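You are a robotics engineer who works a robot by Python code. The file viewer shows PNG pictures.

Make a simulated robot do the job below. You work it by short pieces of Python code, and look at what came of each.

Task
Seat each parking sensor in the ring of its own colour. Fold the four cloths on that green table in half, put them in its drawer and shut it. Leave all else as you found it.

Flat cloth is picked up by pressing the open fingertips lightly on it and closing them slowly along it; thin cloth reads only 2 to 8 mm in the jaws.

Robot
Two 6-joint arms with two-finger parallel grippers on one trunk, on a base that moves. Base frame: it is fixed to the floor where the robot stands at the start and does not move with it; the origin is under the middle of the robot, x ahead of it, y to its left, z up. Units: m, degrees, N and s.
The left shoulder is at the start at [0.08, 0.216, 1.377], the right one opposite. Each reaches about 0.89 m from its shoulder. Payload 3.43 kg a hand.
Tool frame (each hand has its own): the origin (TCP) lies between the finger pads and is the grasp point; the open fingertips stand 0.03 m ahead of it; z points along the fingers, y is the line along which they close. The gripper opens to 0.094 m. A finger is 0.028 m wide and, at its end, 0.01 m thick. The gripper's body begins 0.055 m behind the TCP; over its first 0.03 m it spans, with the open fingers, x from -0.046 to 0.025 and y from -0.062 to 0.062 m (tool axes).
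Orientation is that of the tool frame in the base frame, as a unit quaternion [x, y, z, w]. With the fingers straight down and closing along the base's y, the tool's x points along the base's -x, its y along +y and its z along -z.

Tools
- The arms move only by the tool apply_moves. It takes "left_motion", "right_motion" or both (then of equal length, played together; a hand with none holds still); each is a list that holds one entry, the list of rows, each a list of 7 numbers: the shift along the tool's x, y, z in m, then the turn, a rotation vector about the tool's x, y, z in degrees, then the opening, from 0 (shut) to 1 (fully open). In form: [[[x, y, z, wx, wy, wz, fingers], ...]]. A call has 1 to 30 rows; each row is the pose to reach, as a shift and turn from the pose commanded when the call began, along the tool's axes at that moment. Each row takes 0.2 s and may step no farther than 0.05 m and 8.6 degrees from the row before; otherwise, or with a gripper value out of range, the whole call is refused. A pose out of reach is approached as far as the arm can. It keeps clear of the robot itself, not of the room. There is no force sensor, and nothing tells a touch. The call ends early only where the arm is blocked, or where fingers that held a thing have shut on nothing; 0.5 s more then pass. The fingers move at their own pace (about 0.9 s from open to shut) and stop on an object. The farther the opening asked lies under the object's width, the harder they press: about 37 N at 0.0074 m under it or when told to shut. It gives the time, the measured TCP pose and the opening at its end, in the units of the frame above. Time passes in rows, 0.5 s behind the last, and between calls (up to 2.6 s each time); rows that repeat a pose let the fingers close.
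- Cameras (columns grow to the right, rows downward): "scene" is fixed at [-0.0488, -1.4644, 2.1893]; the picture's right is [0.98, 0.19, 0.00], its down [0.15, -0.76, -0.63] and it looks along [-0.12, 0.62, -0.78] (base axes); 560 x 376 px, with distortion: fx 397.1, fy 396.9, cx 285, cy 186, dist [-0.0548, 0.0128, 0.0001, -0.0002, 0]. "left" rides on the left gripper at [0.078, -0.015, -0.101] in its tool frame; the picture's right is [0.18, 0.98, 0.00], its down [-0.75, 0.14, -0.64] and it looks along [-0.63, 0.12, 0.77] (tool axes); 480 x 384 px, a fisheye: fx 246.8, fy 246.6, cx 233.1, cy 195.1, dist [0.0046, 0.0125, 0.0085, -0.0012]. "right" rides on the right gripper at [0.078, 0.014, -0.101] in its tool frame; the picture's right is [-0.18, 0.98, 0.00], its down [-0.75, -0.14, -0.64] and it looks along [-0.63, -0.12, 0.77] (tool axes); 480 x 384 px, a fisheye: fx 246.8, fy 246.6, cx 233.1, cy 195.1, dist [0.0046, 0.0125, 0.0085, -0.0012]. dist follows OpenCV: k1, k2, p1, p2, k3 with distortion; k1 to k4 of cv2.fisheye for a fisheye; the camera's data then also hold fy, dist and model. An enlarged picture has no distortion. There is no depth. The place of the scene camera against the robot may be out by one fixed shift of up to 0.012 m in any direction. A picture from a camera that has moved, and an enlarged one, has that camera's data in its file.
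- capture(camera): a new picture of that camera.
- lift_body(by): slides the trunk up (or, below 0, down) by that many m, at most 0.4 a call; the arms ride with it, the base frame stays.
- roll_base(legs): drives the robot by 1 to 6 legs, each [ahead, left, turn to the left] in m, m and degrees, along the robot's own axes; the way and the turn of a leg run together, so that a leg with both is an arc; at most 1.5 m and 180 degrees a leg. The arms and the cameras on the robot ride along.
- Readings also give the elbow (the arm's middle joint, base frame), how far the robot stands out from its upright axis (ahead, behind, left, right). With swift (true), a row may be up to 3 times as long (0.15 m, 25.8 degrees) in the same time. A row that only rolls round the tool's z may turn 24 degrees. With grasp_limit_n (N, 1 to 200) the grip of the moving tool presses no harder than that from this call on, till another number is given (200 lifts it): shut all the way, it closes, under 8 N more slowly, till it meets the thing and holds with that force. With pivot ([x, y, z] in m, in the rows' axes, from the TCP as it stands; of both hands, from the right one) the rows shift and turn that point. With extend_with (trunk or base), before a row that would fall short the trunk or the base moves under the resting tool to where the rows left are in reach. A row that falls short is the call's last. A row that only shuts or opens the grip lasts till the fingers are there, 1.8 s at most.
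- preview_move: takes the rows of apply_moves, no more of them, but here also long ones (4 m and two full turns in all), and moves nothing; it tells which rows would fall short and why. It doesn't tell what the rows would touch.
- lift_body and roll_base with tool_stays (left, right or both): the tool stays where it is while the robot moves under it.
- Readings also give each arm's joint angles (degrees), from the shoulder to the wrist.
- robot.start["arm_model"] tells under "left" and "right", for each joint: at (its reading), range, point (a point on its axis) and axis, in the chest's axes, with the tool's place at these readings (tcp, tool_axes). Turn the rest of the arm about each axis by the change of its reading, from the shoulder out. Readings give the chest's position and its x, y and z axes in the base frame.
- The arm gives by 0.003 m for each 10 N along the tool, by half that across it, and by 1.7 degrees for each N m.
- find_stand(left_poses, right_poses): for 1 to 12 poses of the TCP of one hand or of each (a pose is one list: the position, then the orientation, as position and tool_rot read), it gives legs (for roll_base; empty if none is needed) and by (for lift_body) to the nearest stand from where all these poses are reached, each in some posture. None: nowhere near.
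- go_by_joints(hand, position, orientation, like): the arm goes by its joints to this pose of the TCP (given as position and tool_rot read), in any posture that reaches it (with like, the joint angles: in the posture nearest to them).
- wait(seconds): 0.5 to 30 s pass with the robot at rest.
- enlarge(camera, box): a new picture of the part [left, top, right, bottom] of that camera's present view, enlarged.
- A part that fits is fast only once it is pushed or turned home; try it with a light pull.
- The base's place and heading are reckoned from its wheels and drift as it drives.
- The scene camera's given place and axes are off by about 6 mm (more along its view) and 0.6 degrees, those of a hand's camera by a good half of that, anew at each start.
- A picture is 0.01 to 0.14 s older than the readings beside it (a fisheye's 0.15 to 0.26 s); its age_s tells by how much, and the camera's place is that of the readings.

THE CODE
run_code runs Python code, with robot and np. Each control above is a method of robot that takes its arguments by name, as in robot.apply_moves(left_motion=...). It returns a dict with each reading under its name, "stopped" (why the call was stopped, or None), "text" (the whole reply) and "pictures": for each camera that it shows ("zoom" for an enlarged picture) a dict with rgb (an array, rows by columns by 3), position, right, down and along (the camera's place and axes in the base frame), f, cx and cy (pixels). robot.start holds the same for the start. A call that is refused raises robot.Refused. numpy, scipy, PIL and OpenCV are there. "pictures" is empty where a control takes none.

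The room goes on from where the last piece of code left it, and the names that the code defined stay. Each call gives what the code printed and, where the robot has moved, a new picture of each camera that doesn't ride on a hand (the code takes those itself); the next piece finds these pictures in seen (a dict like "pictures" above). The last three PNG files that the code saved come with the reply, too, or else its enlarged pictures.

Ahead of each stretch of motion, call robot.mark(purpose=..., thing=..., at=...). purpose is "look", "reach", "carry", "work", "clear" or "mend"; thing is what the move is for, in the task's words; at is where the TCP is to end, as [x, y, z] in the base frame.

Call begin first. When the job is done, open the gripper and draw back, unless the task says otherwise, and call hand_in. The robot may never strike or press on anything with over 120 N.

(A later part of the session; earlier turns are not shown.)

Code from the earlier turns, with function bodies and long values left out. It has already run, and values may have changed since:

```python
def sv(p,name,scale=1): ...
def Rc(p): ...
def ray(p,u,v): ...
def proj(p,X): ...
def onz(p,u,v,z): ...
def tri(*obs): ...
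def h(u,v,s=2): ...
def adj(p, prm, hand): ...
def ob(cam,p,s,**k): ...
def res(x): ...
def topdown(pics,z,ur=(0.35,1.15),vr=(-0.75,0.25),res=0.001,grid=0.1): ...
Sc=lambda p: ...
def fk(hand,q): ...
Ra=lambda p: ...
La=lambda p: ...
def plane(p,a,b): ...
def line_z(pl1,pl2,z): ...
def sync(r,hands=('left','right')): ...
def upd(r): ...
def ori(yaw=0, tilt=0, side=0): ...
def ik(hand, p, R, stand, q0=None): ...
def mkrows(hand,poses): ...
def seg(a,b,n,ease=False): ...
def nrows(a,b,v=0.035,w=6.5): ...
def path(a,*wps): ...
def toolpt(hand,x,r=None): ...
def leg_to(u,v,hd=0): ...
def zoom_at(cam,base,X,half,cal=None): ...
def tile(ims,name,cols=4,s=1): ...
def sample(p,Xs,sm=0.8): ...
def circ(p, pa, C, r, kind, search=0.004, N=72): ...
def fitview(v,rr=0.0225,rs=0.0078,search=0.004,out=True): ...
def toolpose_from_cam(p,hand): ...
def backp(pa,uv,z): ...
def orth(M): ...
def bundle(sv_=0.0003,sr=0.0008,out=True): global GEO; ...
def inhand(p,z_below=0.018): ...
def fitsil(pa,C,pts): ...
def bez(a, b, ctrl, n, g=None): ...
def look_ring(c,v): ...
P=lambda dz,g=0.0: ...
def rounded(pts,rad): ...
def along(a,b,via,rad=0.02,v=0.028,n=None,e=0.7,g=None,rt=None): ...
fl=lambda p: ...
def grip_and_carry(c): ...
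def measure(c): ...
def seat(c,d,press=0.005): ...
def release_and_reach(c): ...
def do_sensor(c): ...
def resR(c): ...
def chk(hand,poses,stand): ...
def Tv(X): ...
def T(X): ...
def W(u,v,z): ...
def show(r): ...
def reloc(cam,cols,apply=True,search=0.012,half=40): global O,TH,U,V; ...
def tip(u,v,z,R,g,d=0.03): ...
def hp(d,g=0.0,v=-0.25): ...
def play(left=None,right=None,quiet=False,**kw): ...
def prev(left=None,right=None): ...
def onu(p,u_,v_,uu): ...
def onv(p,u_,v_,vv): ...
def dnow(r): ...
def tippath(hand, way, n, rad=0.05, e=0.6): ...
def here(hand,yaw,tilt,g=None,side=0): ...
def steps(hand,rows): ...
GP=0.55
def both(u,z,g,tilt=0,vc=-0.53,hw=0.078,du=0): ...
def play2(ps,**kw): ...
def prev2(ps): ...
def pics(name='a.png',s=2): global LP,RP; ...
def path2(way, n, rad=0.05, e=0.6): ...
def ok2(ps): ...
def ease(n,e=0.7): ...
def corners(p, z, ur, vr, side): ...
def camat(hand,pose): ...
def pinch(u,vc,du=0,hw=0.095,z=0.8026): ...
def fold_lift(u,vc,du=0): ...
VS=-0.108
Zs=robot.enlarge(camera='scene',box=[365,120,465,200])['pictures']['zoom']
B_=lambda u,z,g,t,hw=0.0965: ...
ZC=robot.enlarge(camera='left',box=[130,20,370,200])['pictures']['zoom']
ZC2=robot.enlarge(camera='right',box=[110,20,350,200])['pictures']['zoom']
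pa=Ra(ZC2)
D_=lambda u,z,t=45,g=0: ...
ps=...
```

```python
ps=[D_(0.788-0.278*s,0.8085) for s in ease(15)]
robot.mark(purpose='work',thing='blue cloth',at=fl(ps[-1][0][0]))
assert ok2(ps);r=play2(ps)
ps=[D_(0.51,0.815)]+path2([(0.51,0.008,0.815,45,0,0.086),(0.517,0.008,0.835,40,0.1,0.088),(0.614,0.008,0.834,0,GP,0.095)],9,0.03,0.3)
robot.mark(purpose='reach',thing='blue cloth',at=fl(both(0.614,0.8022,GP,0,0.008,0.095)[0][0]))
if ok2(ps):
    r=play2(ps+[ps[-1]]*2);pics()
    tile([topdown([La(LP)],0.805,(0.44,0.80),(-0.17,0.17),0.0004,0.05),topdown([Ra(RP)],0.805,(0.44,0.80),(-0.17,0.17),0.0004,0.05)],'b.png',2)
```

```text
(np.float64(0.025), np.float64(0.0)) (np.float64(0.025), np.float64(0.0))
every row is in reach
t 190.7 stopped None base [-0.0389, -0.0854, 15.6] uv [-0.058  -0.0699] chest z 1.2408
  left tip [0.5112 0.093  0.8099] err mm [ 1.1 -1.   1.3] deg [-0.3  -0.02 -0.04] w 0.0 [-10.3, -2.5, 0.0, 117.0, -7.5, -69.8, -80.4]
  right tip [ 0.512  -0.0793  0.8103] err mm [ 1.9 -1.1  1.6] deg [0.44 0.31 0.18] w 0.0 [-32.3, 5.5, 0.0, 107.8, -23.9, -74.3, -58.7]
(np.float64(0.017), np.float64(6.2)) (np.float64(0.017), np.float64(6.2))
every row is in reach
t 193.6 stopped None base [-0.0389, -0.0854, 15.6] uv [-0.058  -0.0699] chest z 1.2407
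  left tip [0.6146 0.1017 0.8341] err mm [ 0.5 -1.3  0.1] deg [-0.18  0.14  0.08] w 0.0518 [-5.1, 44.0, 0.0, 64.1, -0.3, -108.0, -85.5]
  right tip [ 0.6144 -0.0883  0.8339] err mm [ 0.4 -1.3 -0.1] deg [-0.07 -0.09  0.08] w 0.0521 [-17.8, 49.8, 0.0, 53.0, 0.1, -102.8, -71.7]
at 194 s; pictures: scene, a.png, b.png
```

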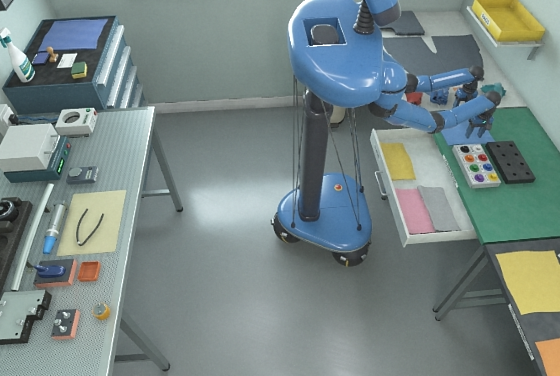

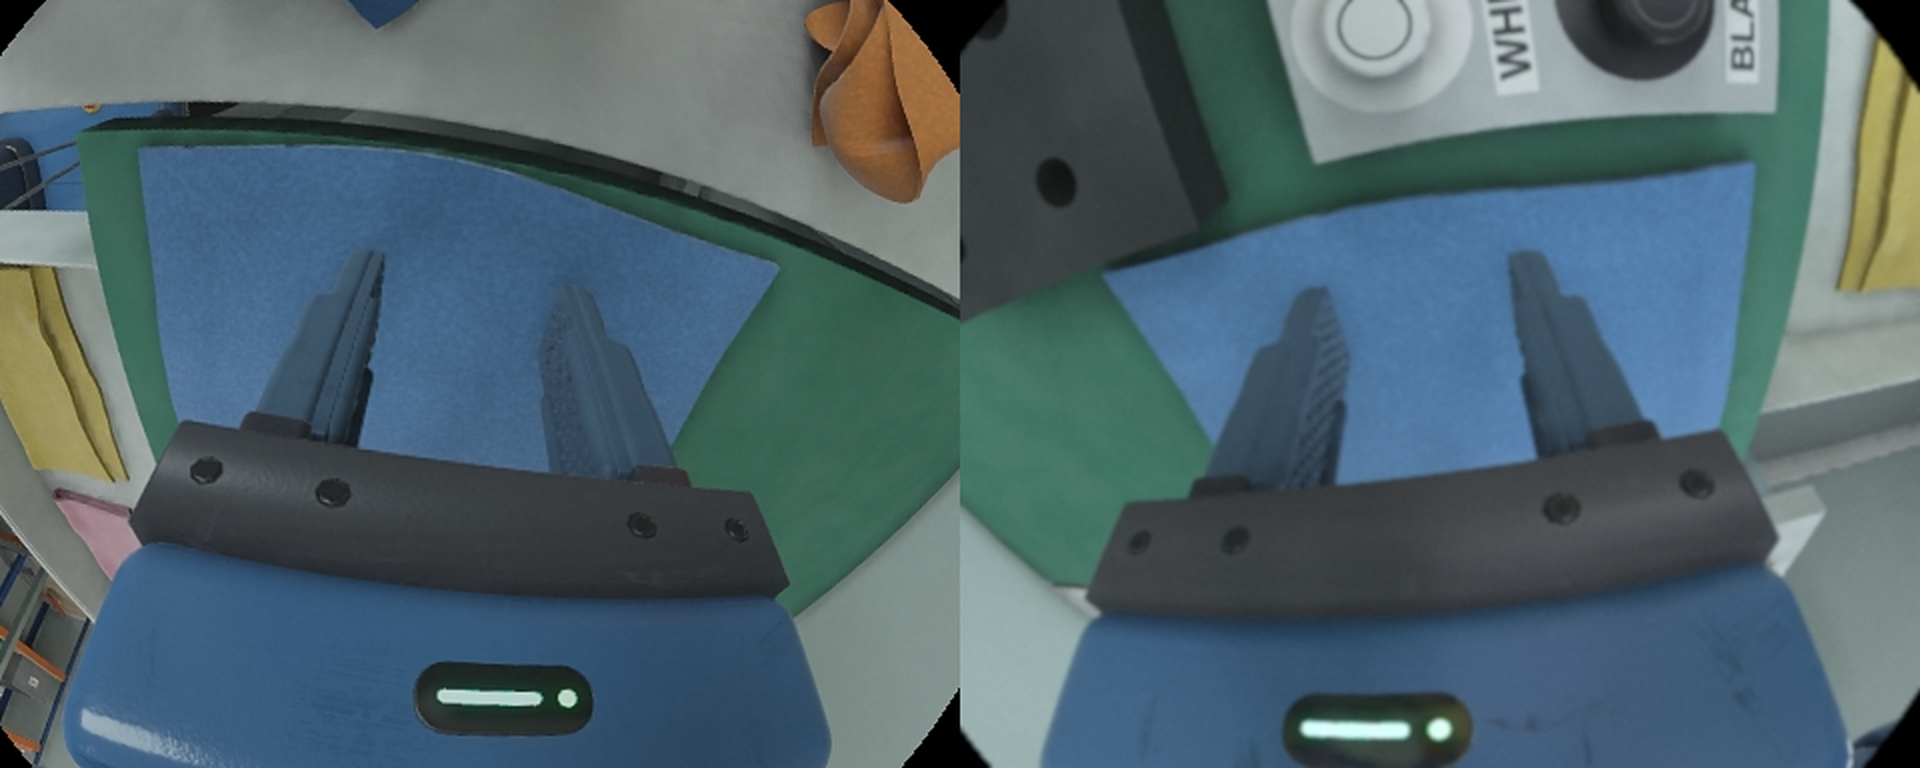

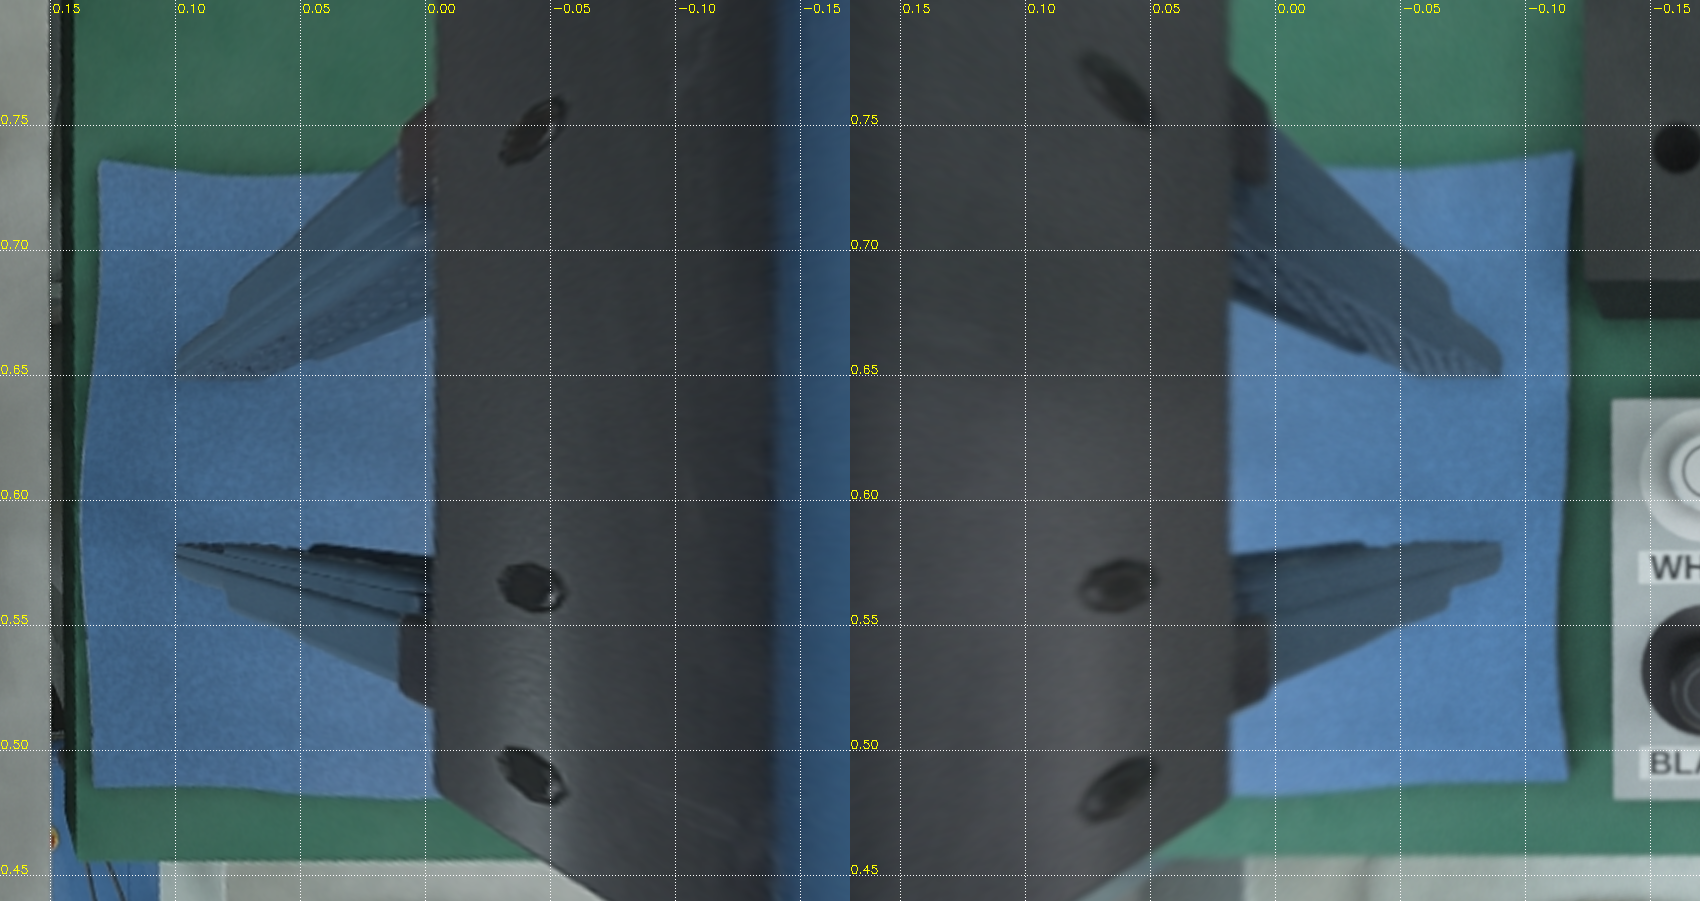

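```python
CL='blue'
r=pinch(0.6183,0.009,-0.0013);pics('b.png');PL,PR=LP,RP
r=fold_lift(0.6183,0.009,-0.0013);pics()
Zs=robot.enlarge(camera='scene',box=[425,80,520,160])['pictures']['zoom'];sv(Zs,'c.png',2)
```

```text
(np.float64(0.012), np.float64(0.0)) (np.float64(0.012), np.float64(0.0))
every row is in reach
t 194.6 stopped None base [-0.0389, -0.0854, 15.6] uv [-0.058  -0.0699] chest z 1.2409
  left tip [0.6168 0.1031 0.8046] err mm [-0.3 -1.   2. ] deg [-0.18  0.14  0.08] w 0.0518 [-4.9, 43.7, 0.0, 59.2, -0.3, -102.7, -85.6]
  right tip [ 0.6198 -0.0871  0.8045] err mm [ 0.2 -1.2  1.9] deg [ 0.02 -0.16  0.08] w 0.0521 [-17.7, 51.0, 0.0, 45.2, 0.1, -96.2, -71.8]
t 203.2 stopped None base [-0.0389, -0.0854, 15.6] uv [-0.058  -0.0699] chest z 1.2408
  left tip [0.6168 0.103  0.804 ] err mm [-0.2 -1.   1.9] deg [ 0.09 -0.07  0.17] w 0.0043 [-4.8, 43.8, 0.0, 59.0, 0.1, -102.8, -85.7]
  right tip [ 0.6211 -0.0867  0.8048] err mm [ 1.2 -0.8  2.7] deg [ 0.43 -0.19  0.01] w 0.0065 [-17.7, 50.8, 0.0, 45.8, 0.1, -96.1, -71.8]
(np.float64(0.017), np.float64(3.9)) (np.float64(0.017), np.float64(3.9))
every row is in reach
t 205.9 stopped None base [-0.0389, -0.0854, 15.6] uv [-0.058  -0.0699] chest z 1.2407
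  left tip [0.6035 0.1038 0.9272] err mm [ 0.3 -1.2  0.2] deg [0.19 0.   0.08] w 0.0043 [-5.8, 32.7, 0.0, 99.6, -2.2, -108.6, -85.8]
  right tip [ 0.6036 -0.0879  0.927 ] err mm [ 0.5 -1.   0.1] deg [-0.26 -0.12 -0.06] w 0.0043 [-21.5, 37.0, 0.0, 91.5, -8.9, -106.1, -72.4]
at 207 s; pictures: scene, b.png, a.png, c.png
```

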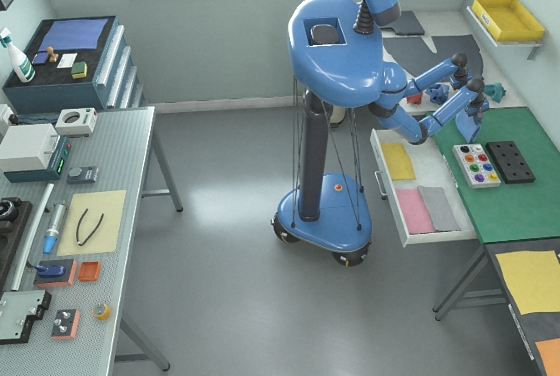

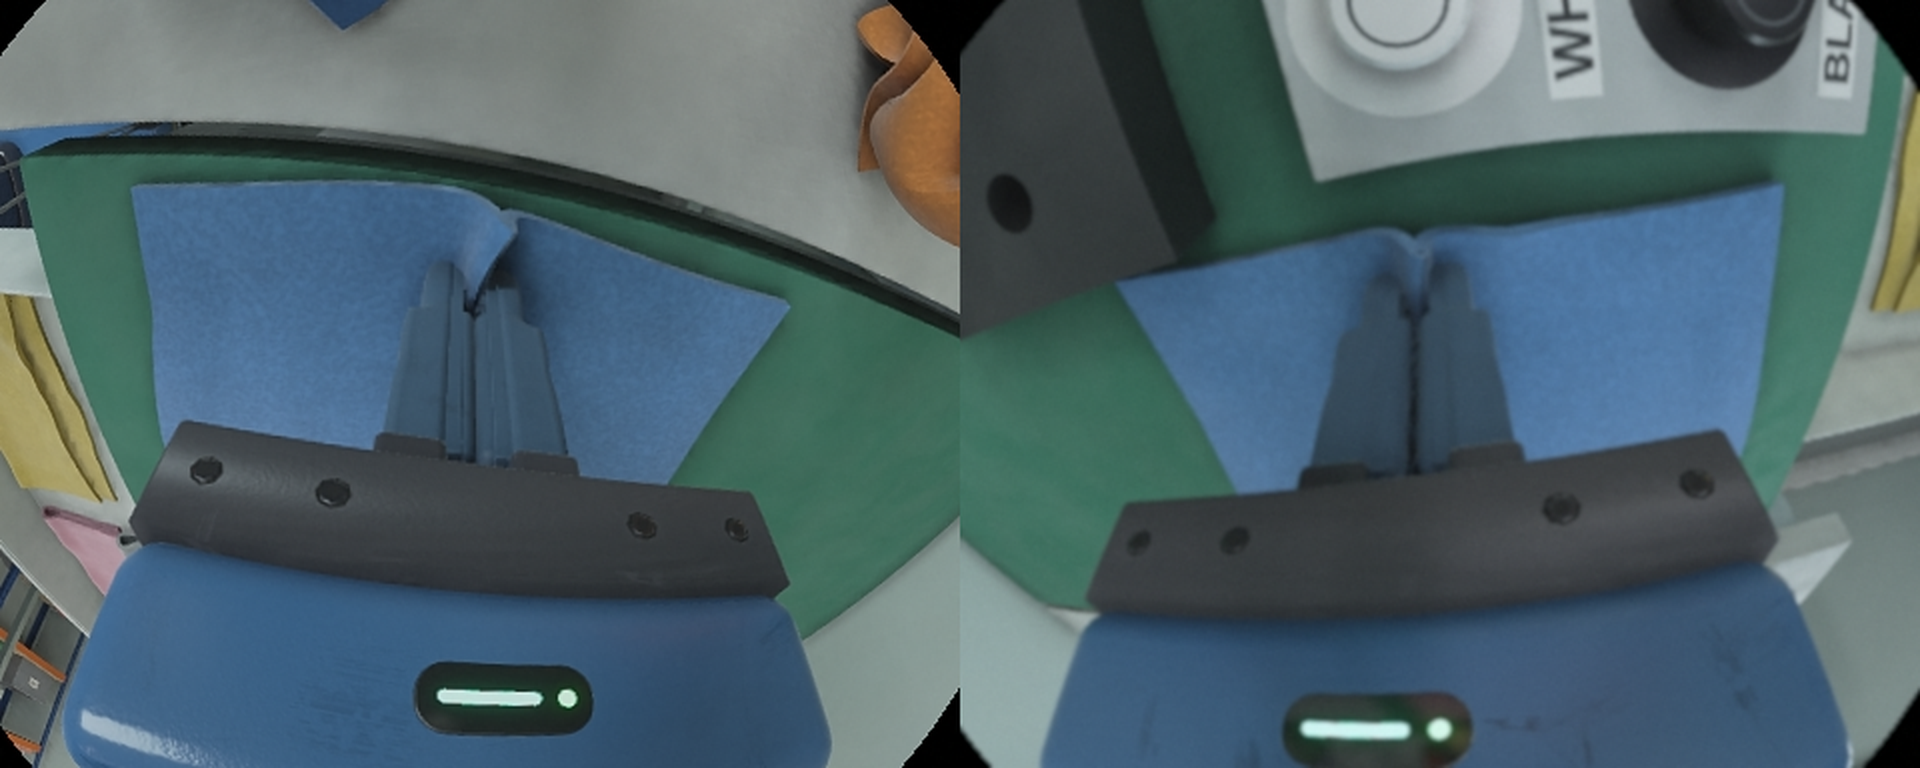

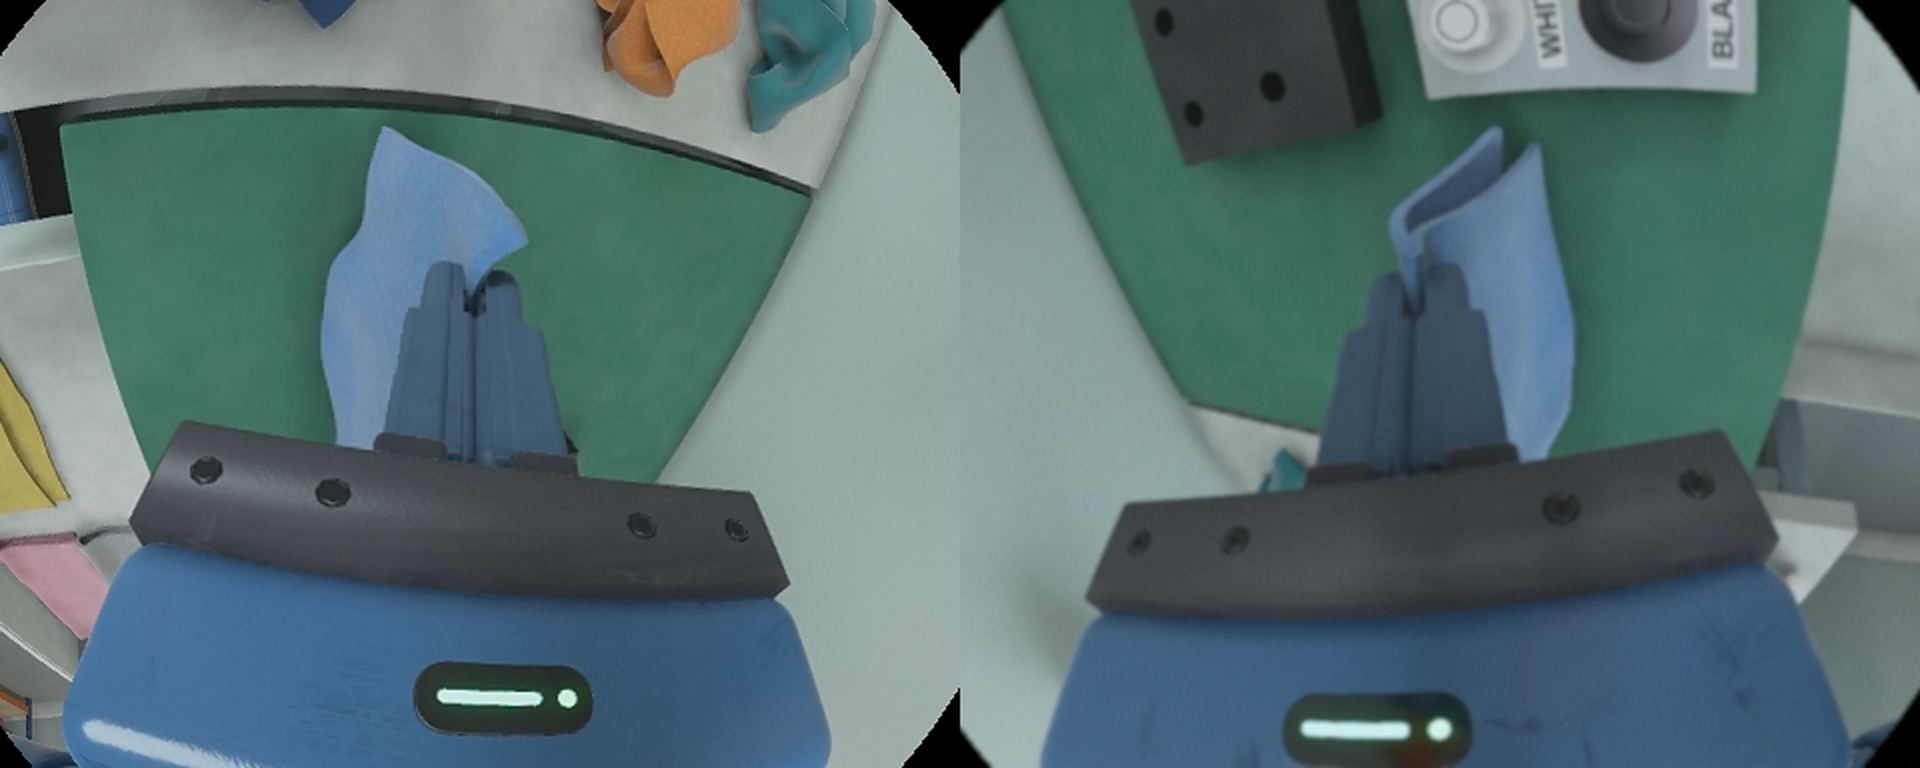

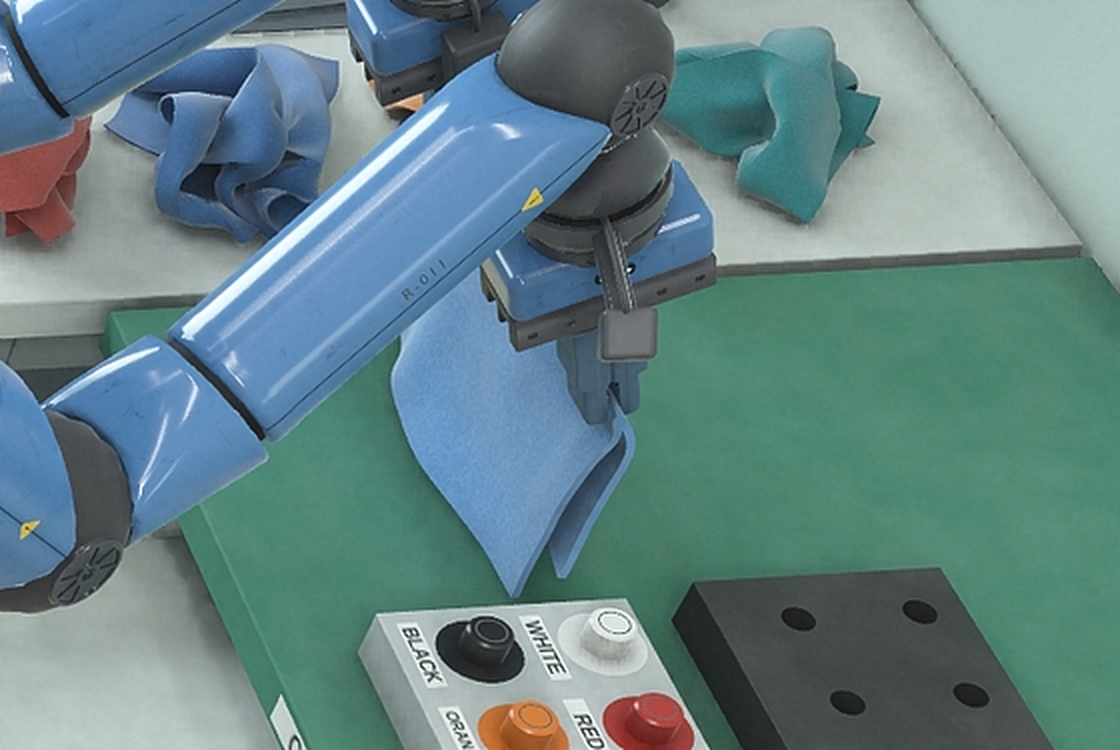

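```python
print('L',T(onz(La(PL),*h(132,188),0.805)),T(onz(La(PL),*h(790,302),0.805)))
print('R',T(onz(Ra(PR),*h(1783-960,184),0.805)),T(onz(Ra(PR),*h(1117-960,282),0.805)))
HW=0.097
ps=path2([(0.6033,0.009,0.927,24,0,0.096),(0.595,0.009,0.936,27,0,HW),(0.47,0.003,0.935,34,0,HW),(0.44,VS,0.90,33,0,HW),(0.44,VS,0.829,32,0,HW),(0.398,VS,0.808,32,0,HW),(0.353,VS,0.768,32,0,HW),(0.325,VS,0.72,32,0,HW)],25,0.03,0.4)
robot.mark(purpose='carry',thing='blue cloth',at=fl(ps[-1][0][0]))
if ok2(ps):
    r=play2(ps+[ps[-1]]);pics()
    Zs=robot.enlarge(camera='scene',box=[365,120,465,200])['pictures']['zoom'];sv(Zs,'c.png',2)
    ZC=robot.enlarge(camera='left',box=[170,60,360,170])['pictures']['zoom'];ZC2=robot.enlarge(camera='right',box=[100,60,290,170])['pictures']['zoom'];tile([ZC['rgb'],ZC2['rgb']],'b.png',2,2)
```

```text
L [0.5068 0.131  0.805 ] [0.7259 0.1309 0.805 ]
R [ 0.506  -0.1149  0.805 ] [ 0.7184 -0.1187  0.805 ]
(np.float64(0.022), np.float64(3.0)) (np.float64(0.022), np.float64(3.0))
every row is in reach
t 212.8 stopped None base [-0.0389, -0.0854, 15.6] uv [-0.058  -0.0699] chest z 1.2407
  left tip [ 0.325  -0.0119  0.7197] err mm [-0.  -0.8 -0.3] deg [-0.2  -0.09 -0.05] w 0.0043 [-42.8, -18.4, 0.0, 121.1, -21.5, -78.5, -47.8]
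  right tip [ 0.3247 -0.2053  0.7197] err mm [-0.4 -0.3 -0.3] deg [ 0.17 -0.07  0.33] w 0.0043 [-23.5, -26.8, 0.0, 126.7, -13.2, -70.4, -64.7]
at 213 s; pictures: scene, a.png, c.png, b.png
```

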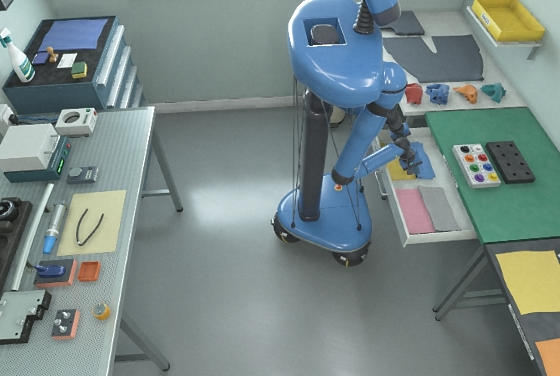

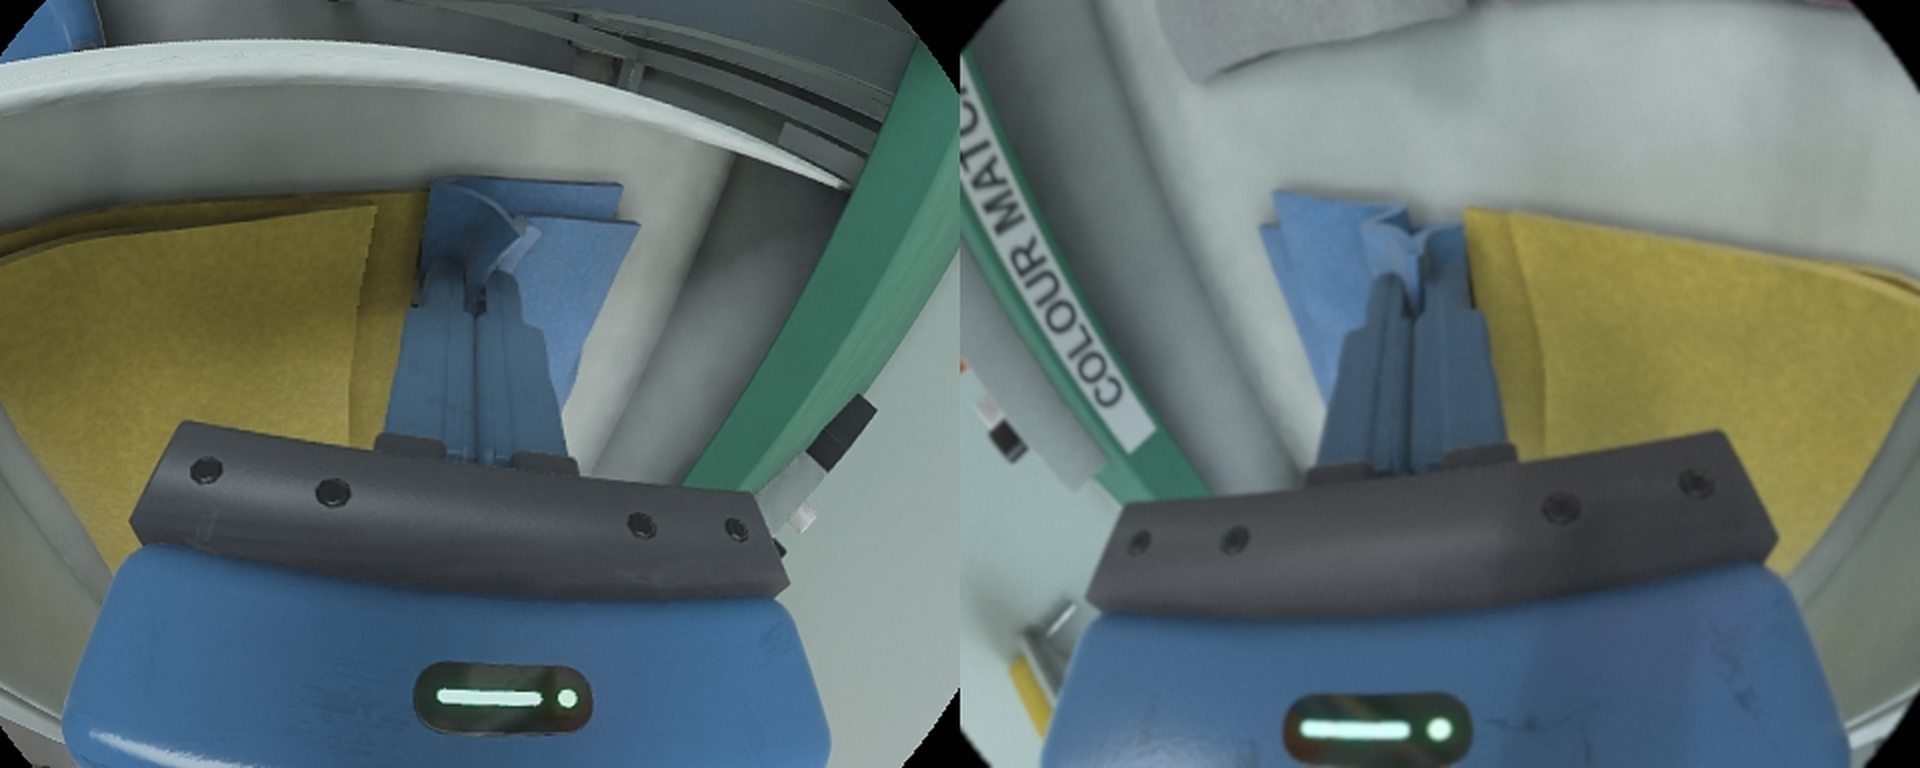

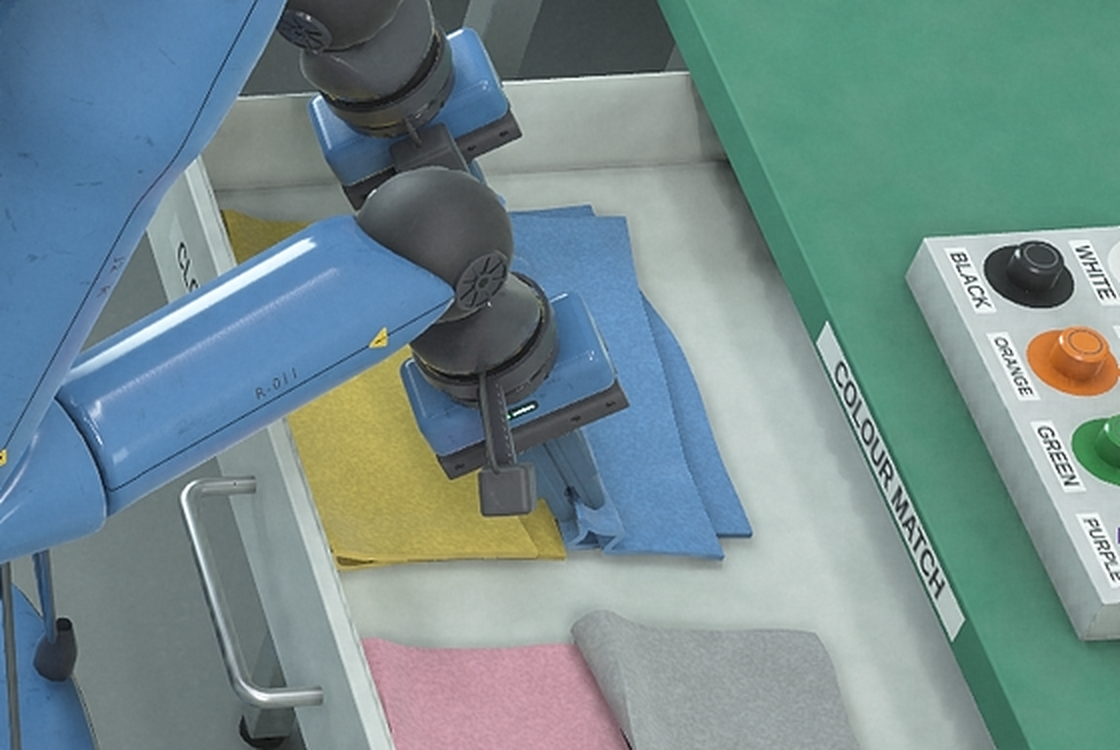

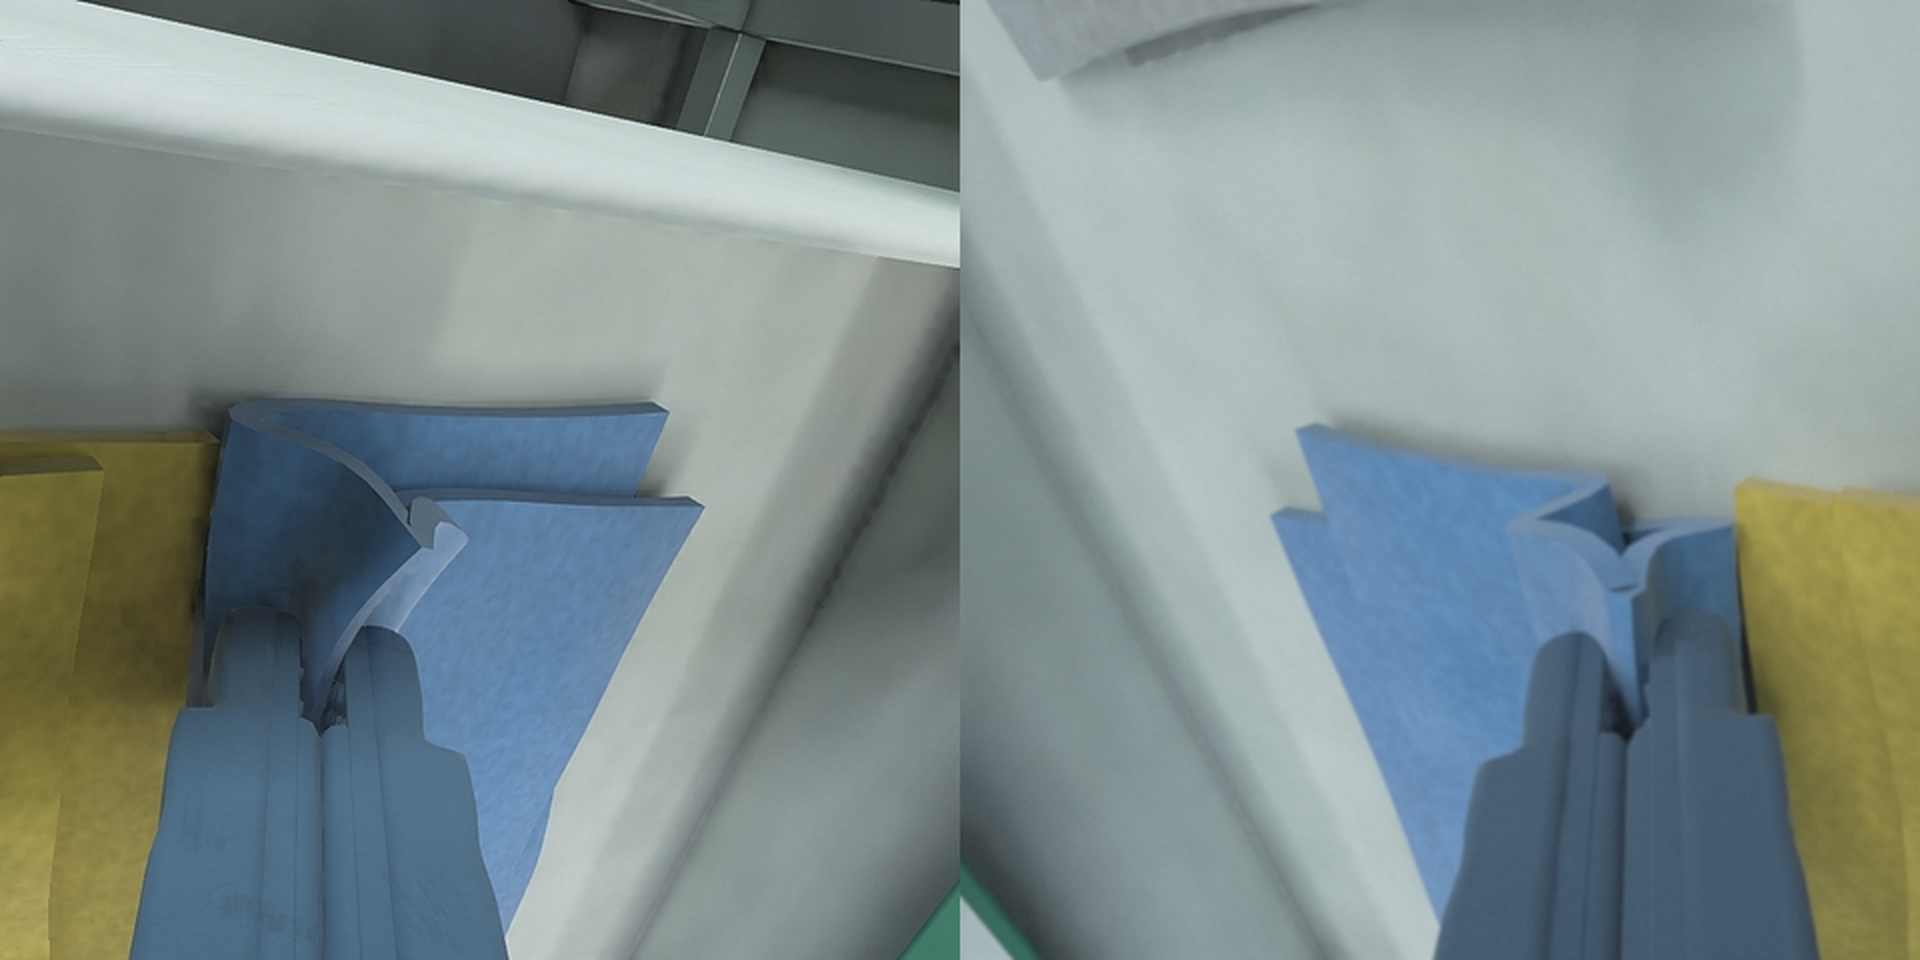

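```python
robot.mark(purpose='clear',thing='blue cloth',at=fl(B_(0.32,0.80,0.2,25)[0][0]))
ps=[B_(0.323,0.720,0,32),B_(0.326,0.723,0.2,32),B_(0.327,0.725,0.2,32),B_(0.3265,0.727,0.2,32),B_(0.321,0.738,0.2,31),B_(0.316,0.76,0.2,29),B_(0.315,0.785,0.2,26),B_(0.315,0.80,0.2,24),B_(0.315,0.803,0.2,24),B_(0.315,0.803,0.2,24)]
if ok2(ps): r=play2(ps);pics()
ZC=robot.enlarge(camera='left',box=[120,40,340,200])['pictures']['zoom'];ZC2=robot.enlarge(camera='right',box=[140,40,360,200])['pictures']['zoom'];tile([ZC['rgb'],ZC2['rgb']],'b.png',2,2)
Zs=robot.enlarge(camera='scene',box=[365,120,465,200])['pictures']['zoom'];sv(Zs,'c.png',2)
```

```text
(np.float64(0.026), np.float64(3.0)) (np.float64(0.026), np.float64(3.0))
every row is in reach
t 215.0 stopped None base [-0.0389, -0.0854, 15.6] uv [-0.058  -0.0699] chest z 1.2407
  left tip [ 0.3146 -0.0122  0.8035] err mm [-0.6 -0.7  0.4] deg [-0.3  -0.08  0.13] w 0.0192 [-40.0, -11.3, 0.0, 133.9, -15.5, -102.9, -56.6]
  right tip [ 0.3143 -0.2056  0.803 ] err mm [-0.7 -1.2 -0. ] deg [ 0.06 -0.05  0.09] w 0.0185 [-21.1, -19.3, 0.0, 140.2, -8.6, -98.2, -71.3]
at 215 s; pictures: scene, a.png, b.png, c.png
```

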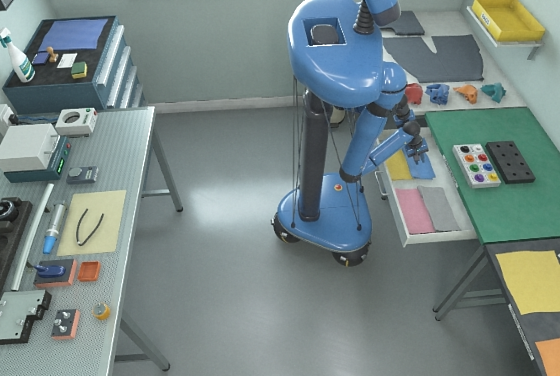

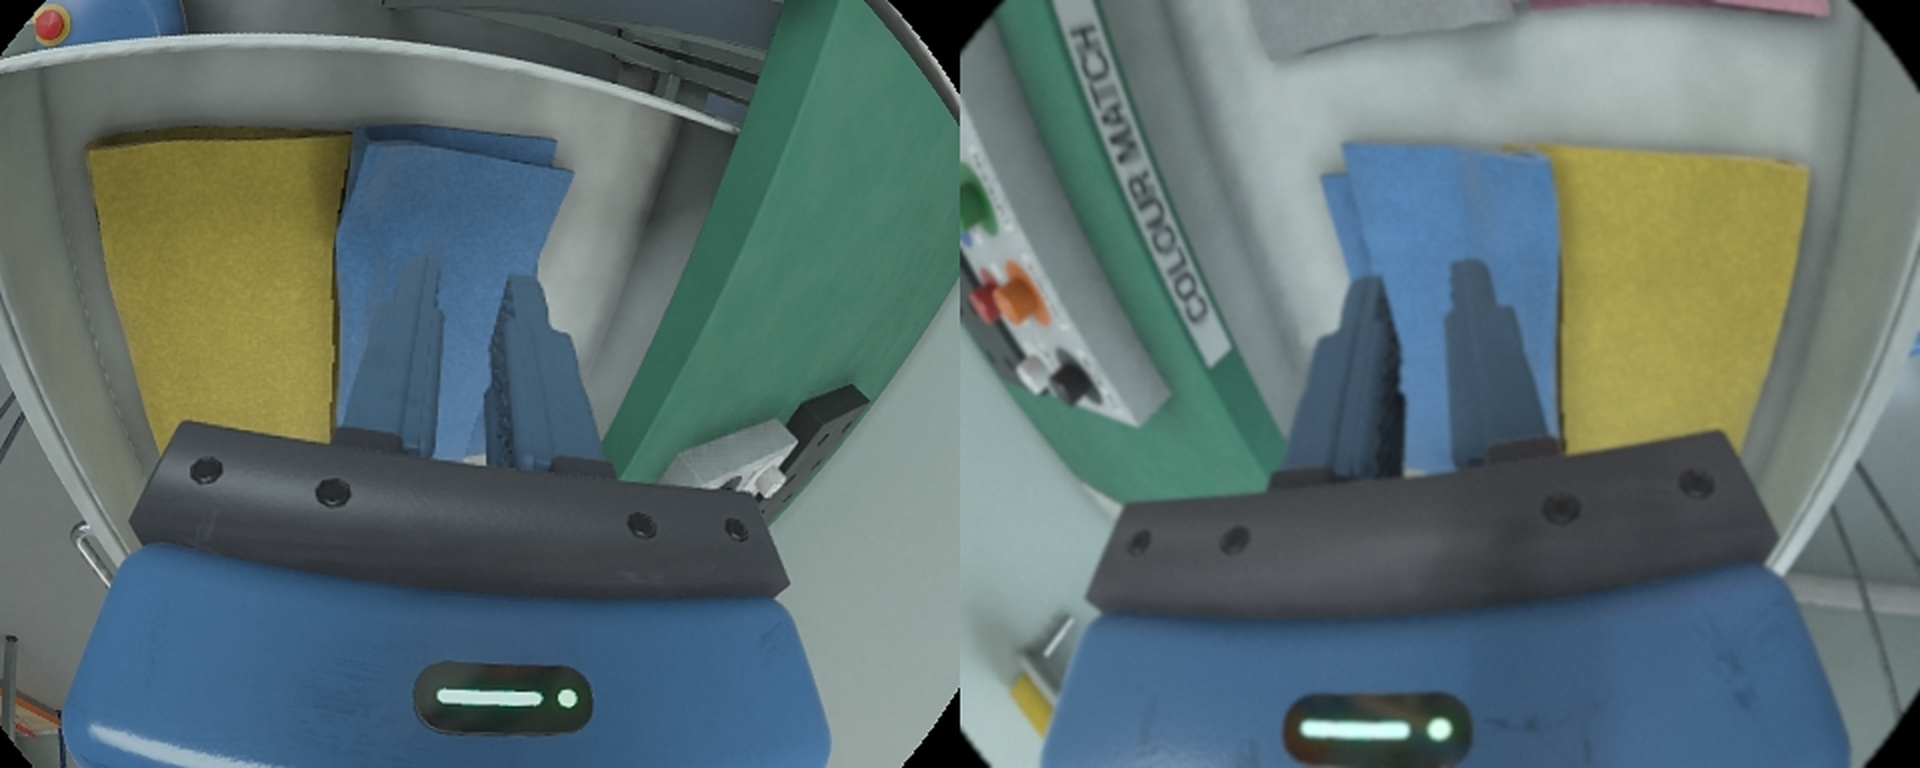

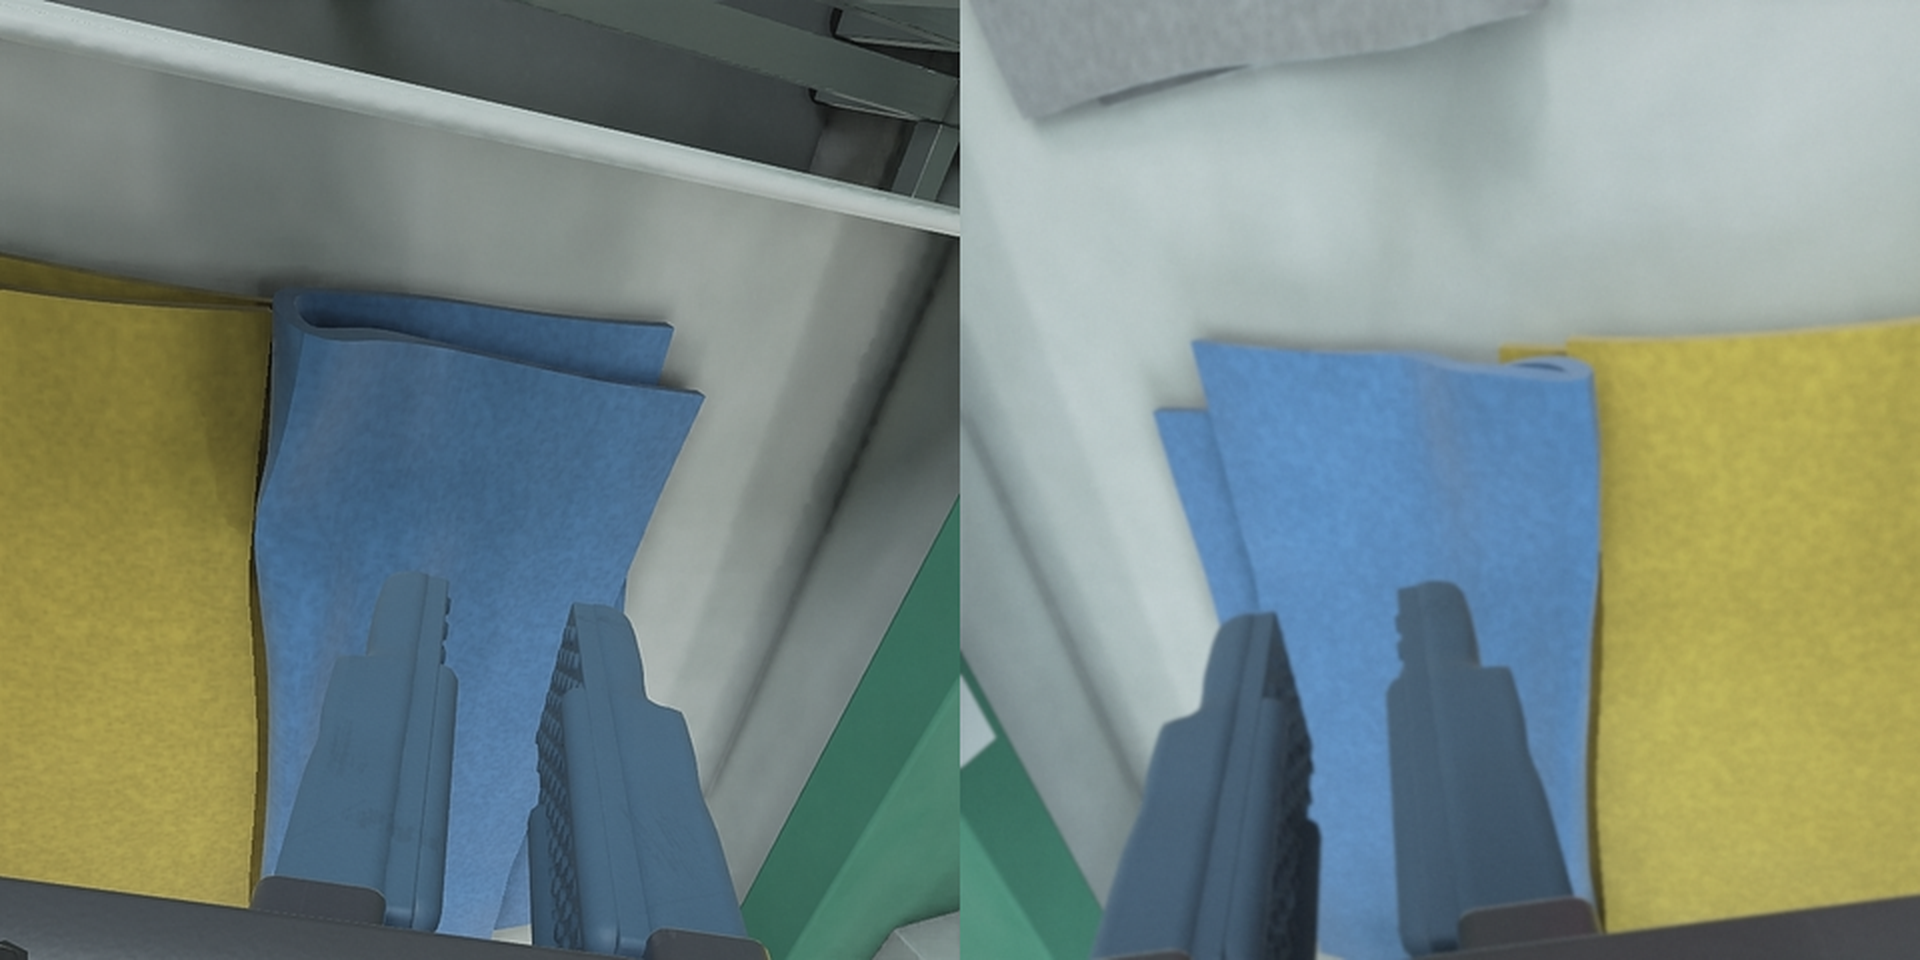

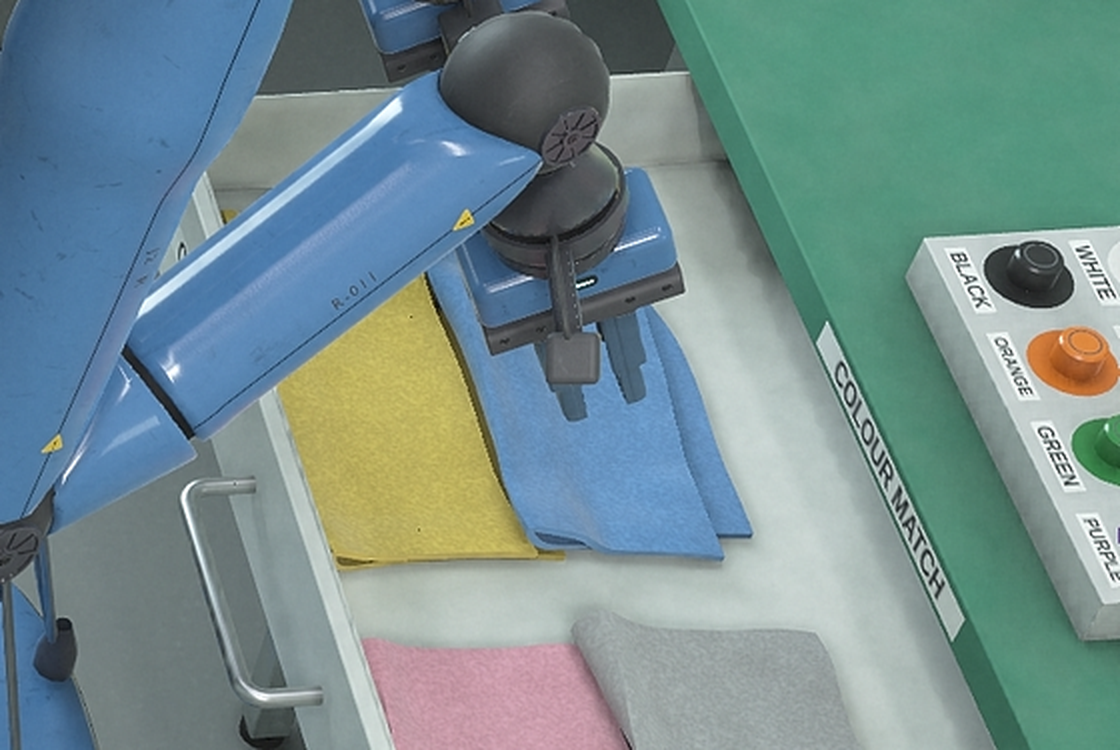

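```python
pa=La(ZC);a_=[T(onz(pa,*h(*q),z)) for q,z in[((275,296),0.715),((705,396),0.711),((673,328),0.706)]];print('L crease,top,bottom',a_,np.linalg.norm((a_[1]-a_[2])[:2]))
pa=Ra(ZC2);a_=[T(onz(pa,*h(q[0]-960,q[1]),z)) for q,z in[((1593,372),0.715),((1192,343),0.711),((1155,411),0.706)]];print('R crease,top,bottom',a_,np.linalg.norm((a_[1]-a_[2])[:2]))
ZE=robot.enlarge(camera='left',box=[160,45,230,105])['pictures']['zoom'];ZE2=robot.enlarge(camera='right',box=[240,50,310,110])['pictures']['zoom'];tile([ZE['rgb'],ZE2['rgb']],'a.png',2,2)
Zs=robot.enlarge(camera='scene',box=[385,175,480,250])['pictures']['zoom'];sv(Zs,'c.png',2)
print('handle from scene',[T(onz(Sc(robot.enlarge(camera='scene',box=[365,120,465,200])['pictures']['zoom']),*h(*q),0.729)) for q in[(188,492),(245,690),(254,486),(320,697)]])
sv(Zs,'c.png',2)
```

```text
L crease,top,bottom [array([0.2962, 0.0221, 0.715 ]), array([0.4163, 0.0087, 0.711 ]), array([0.403 , 0.0234, 0.706 ])] 0.019781145339073193
R crease,top,bottom [array([ 0.2929, -0.226 ,  0.715 ]), array([ 0.3943, -0.2402,  0.711 ]), array([ 0.4165, -0.2236,  0.706 ])] 0.027729640259737513
handle from scene [array([ 0.1155, -0.1907,  0.729 ]), array([ 0.1149, -0.3212,  0.729 ]), array([ 0.1508, -0.1894,  0.729 ]), array([ 0.1513, -0.3284,  0.729 ])]
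at 215 s; pictures: a.png, c.png
```

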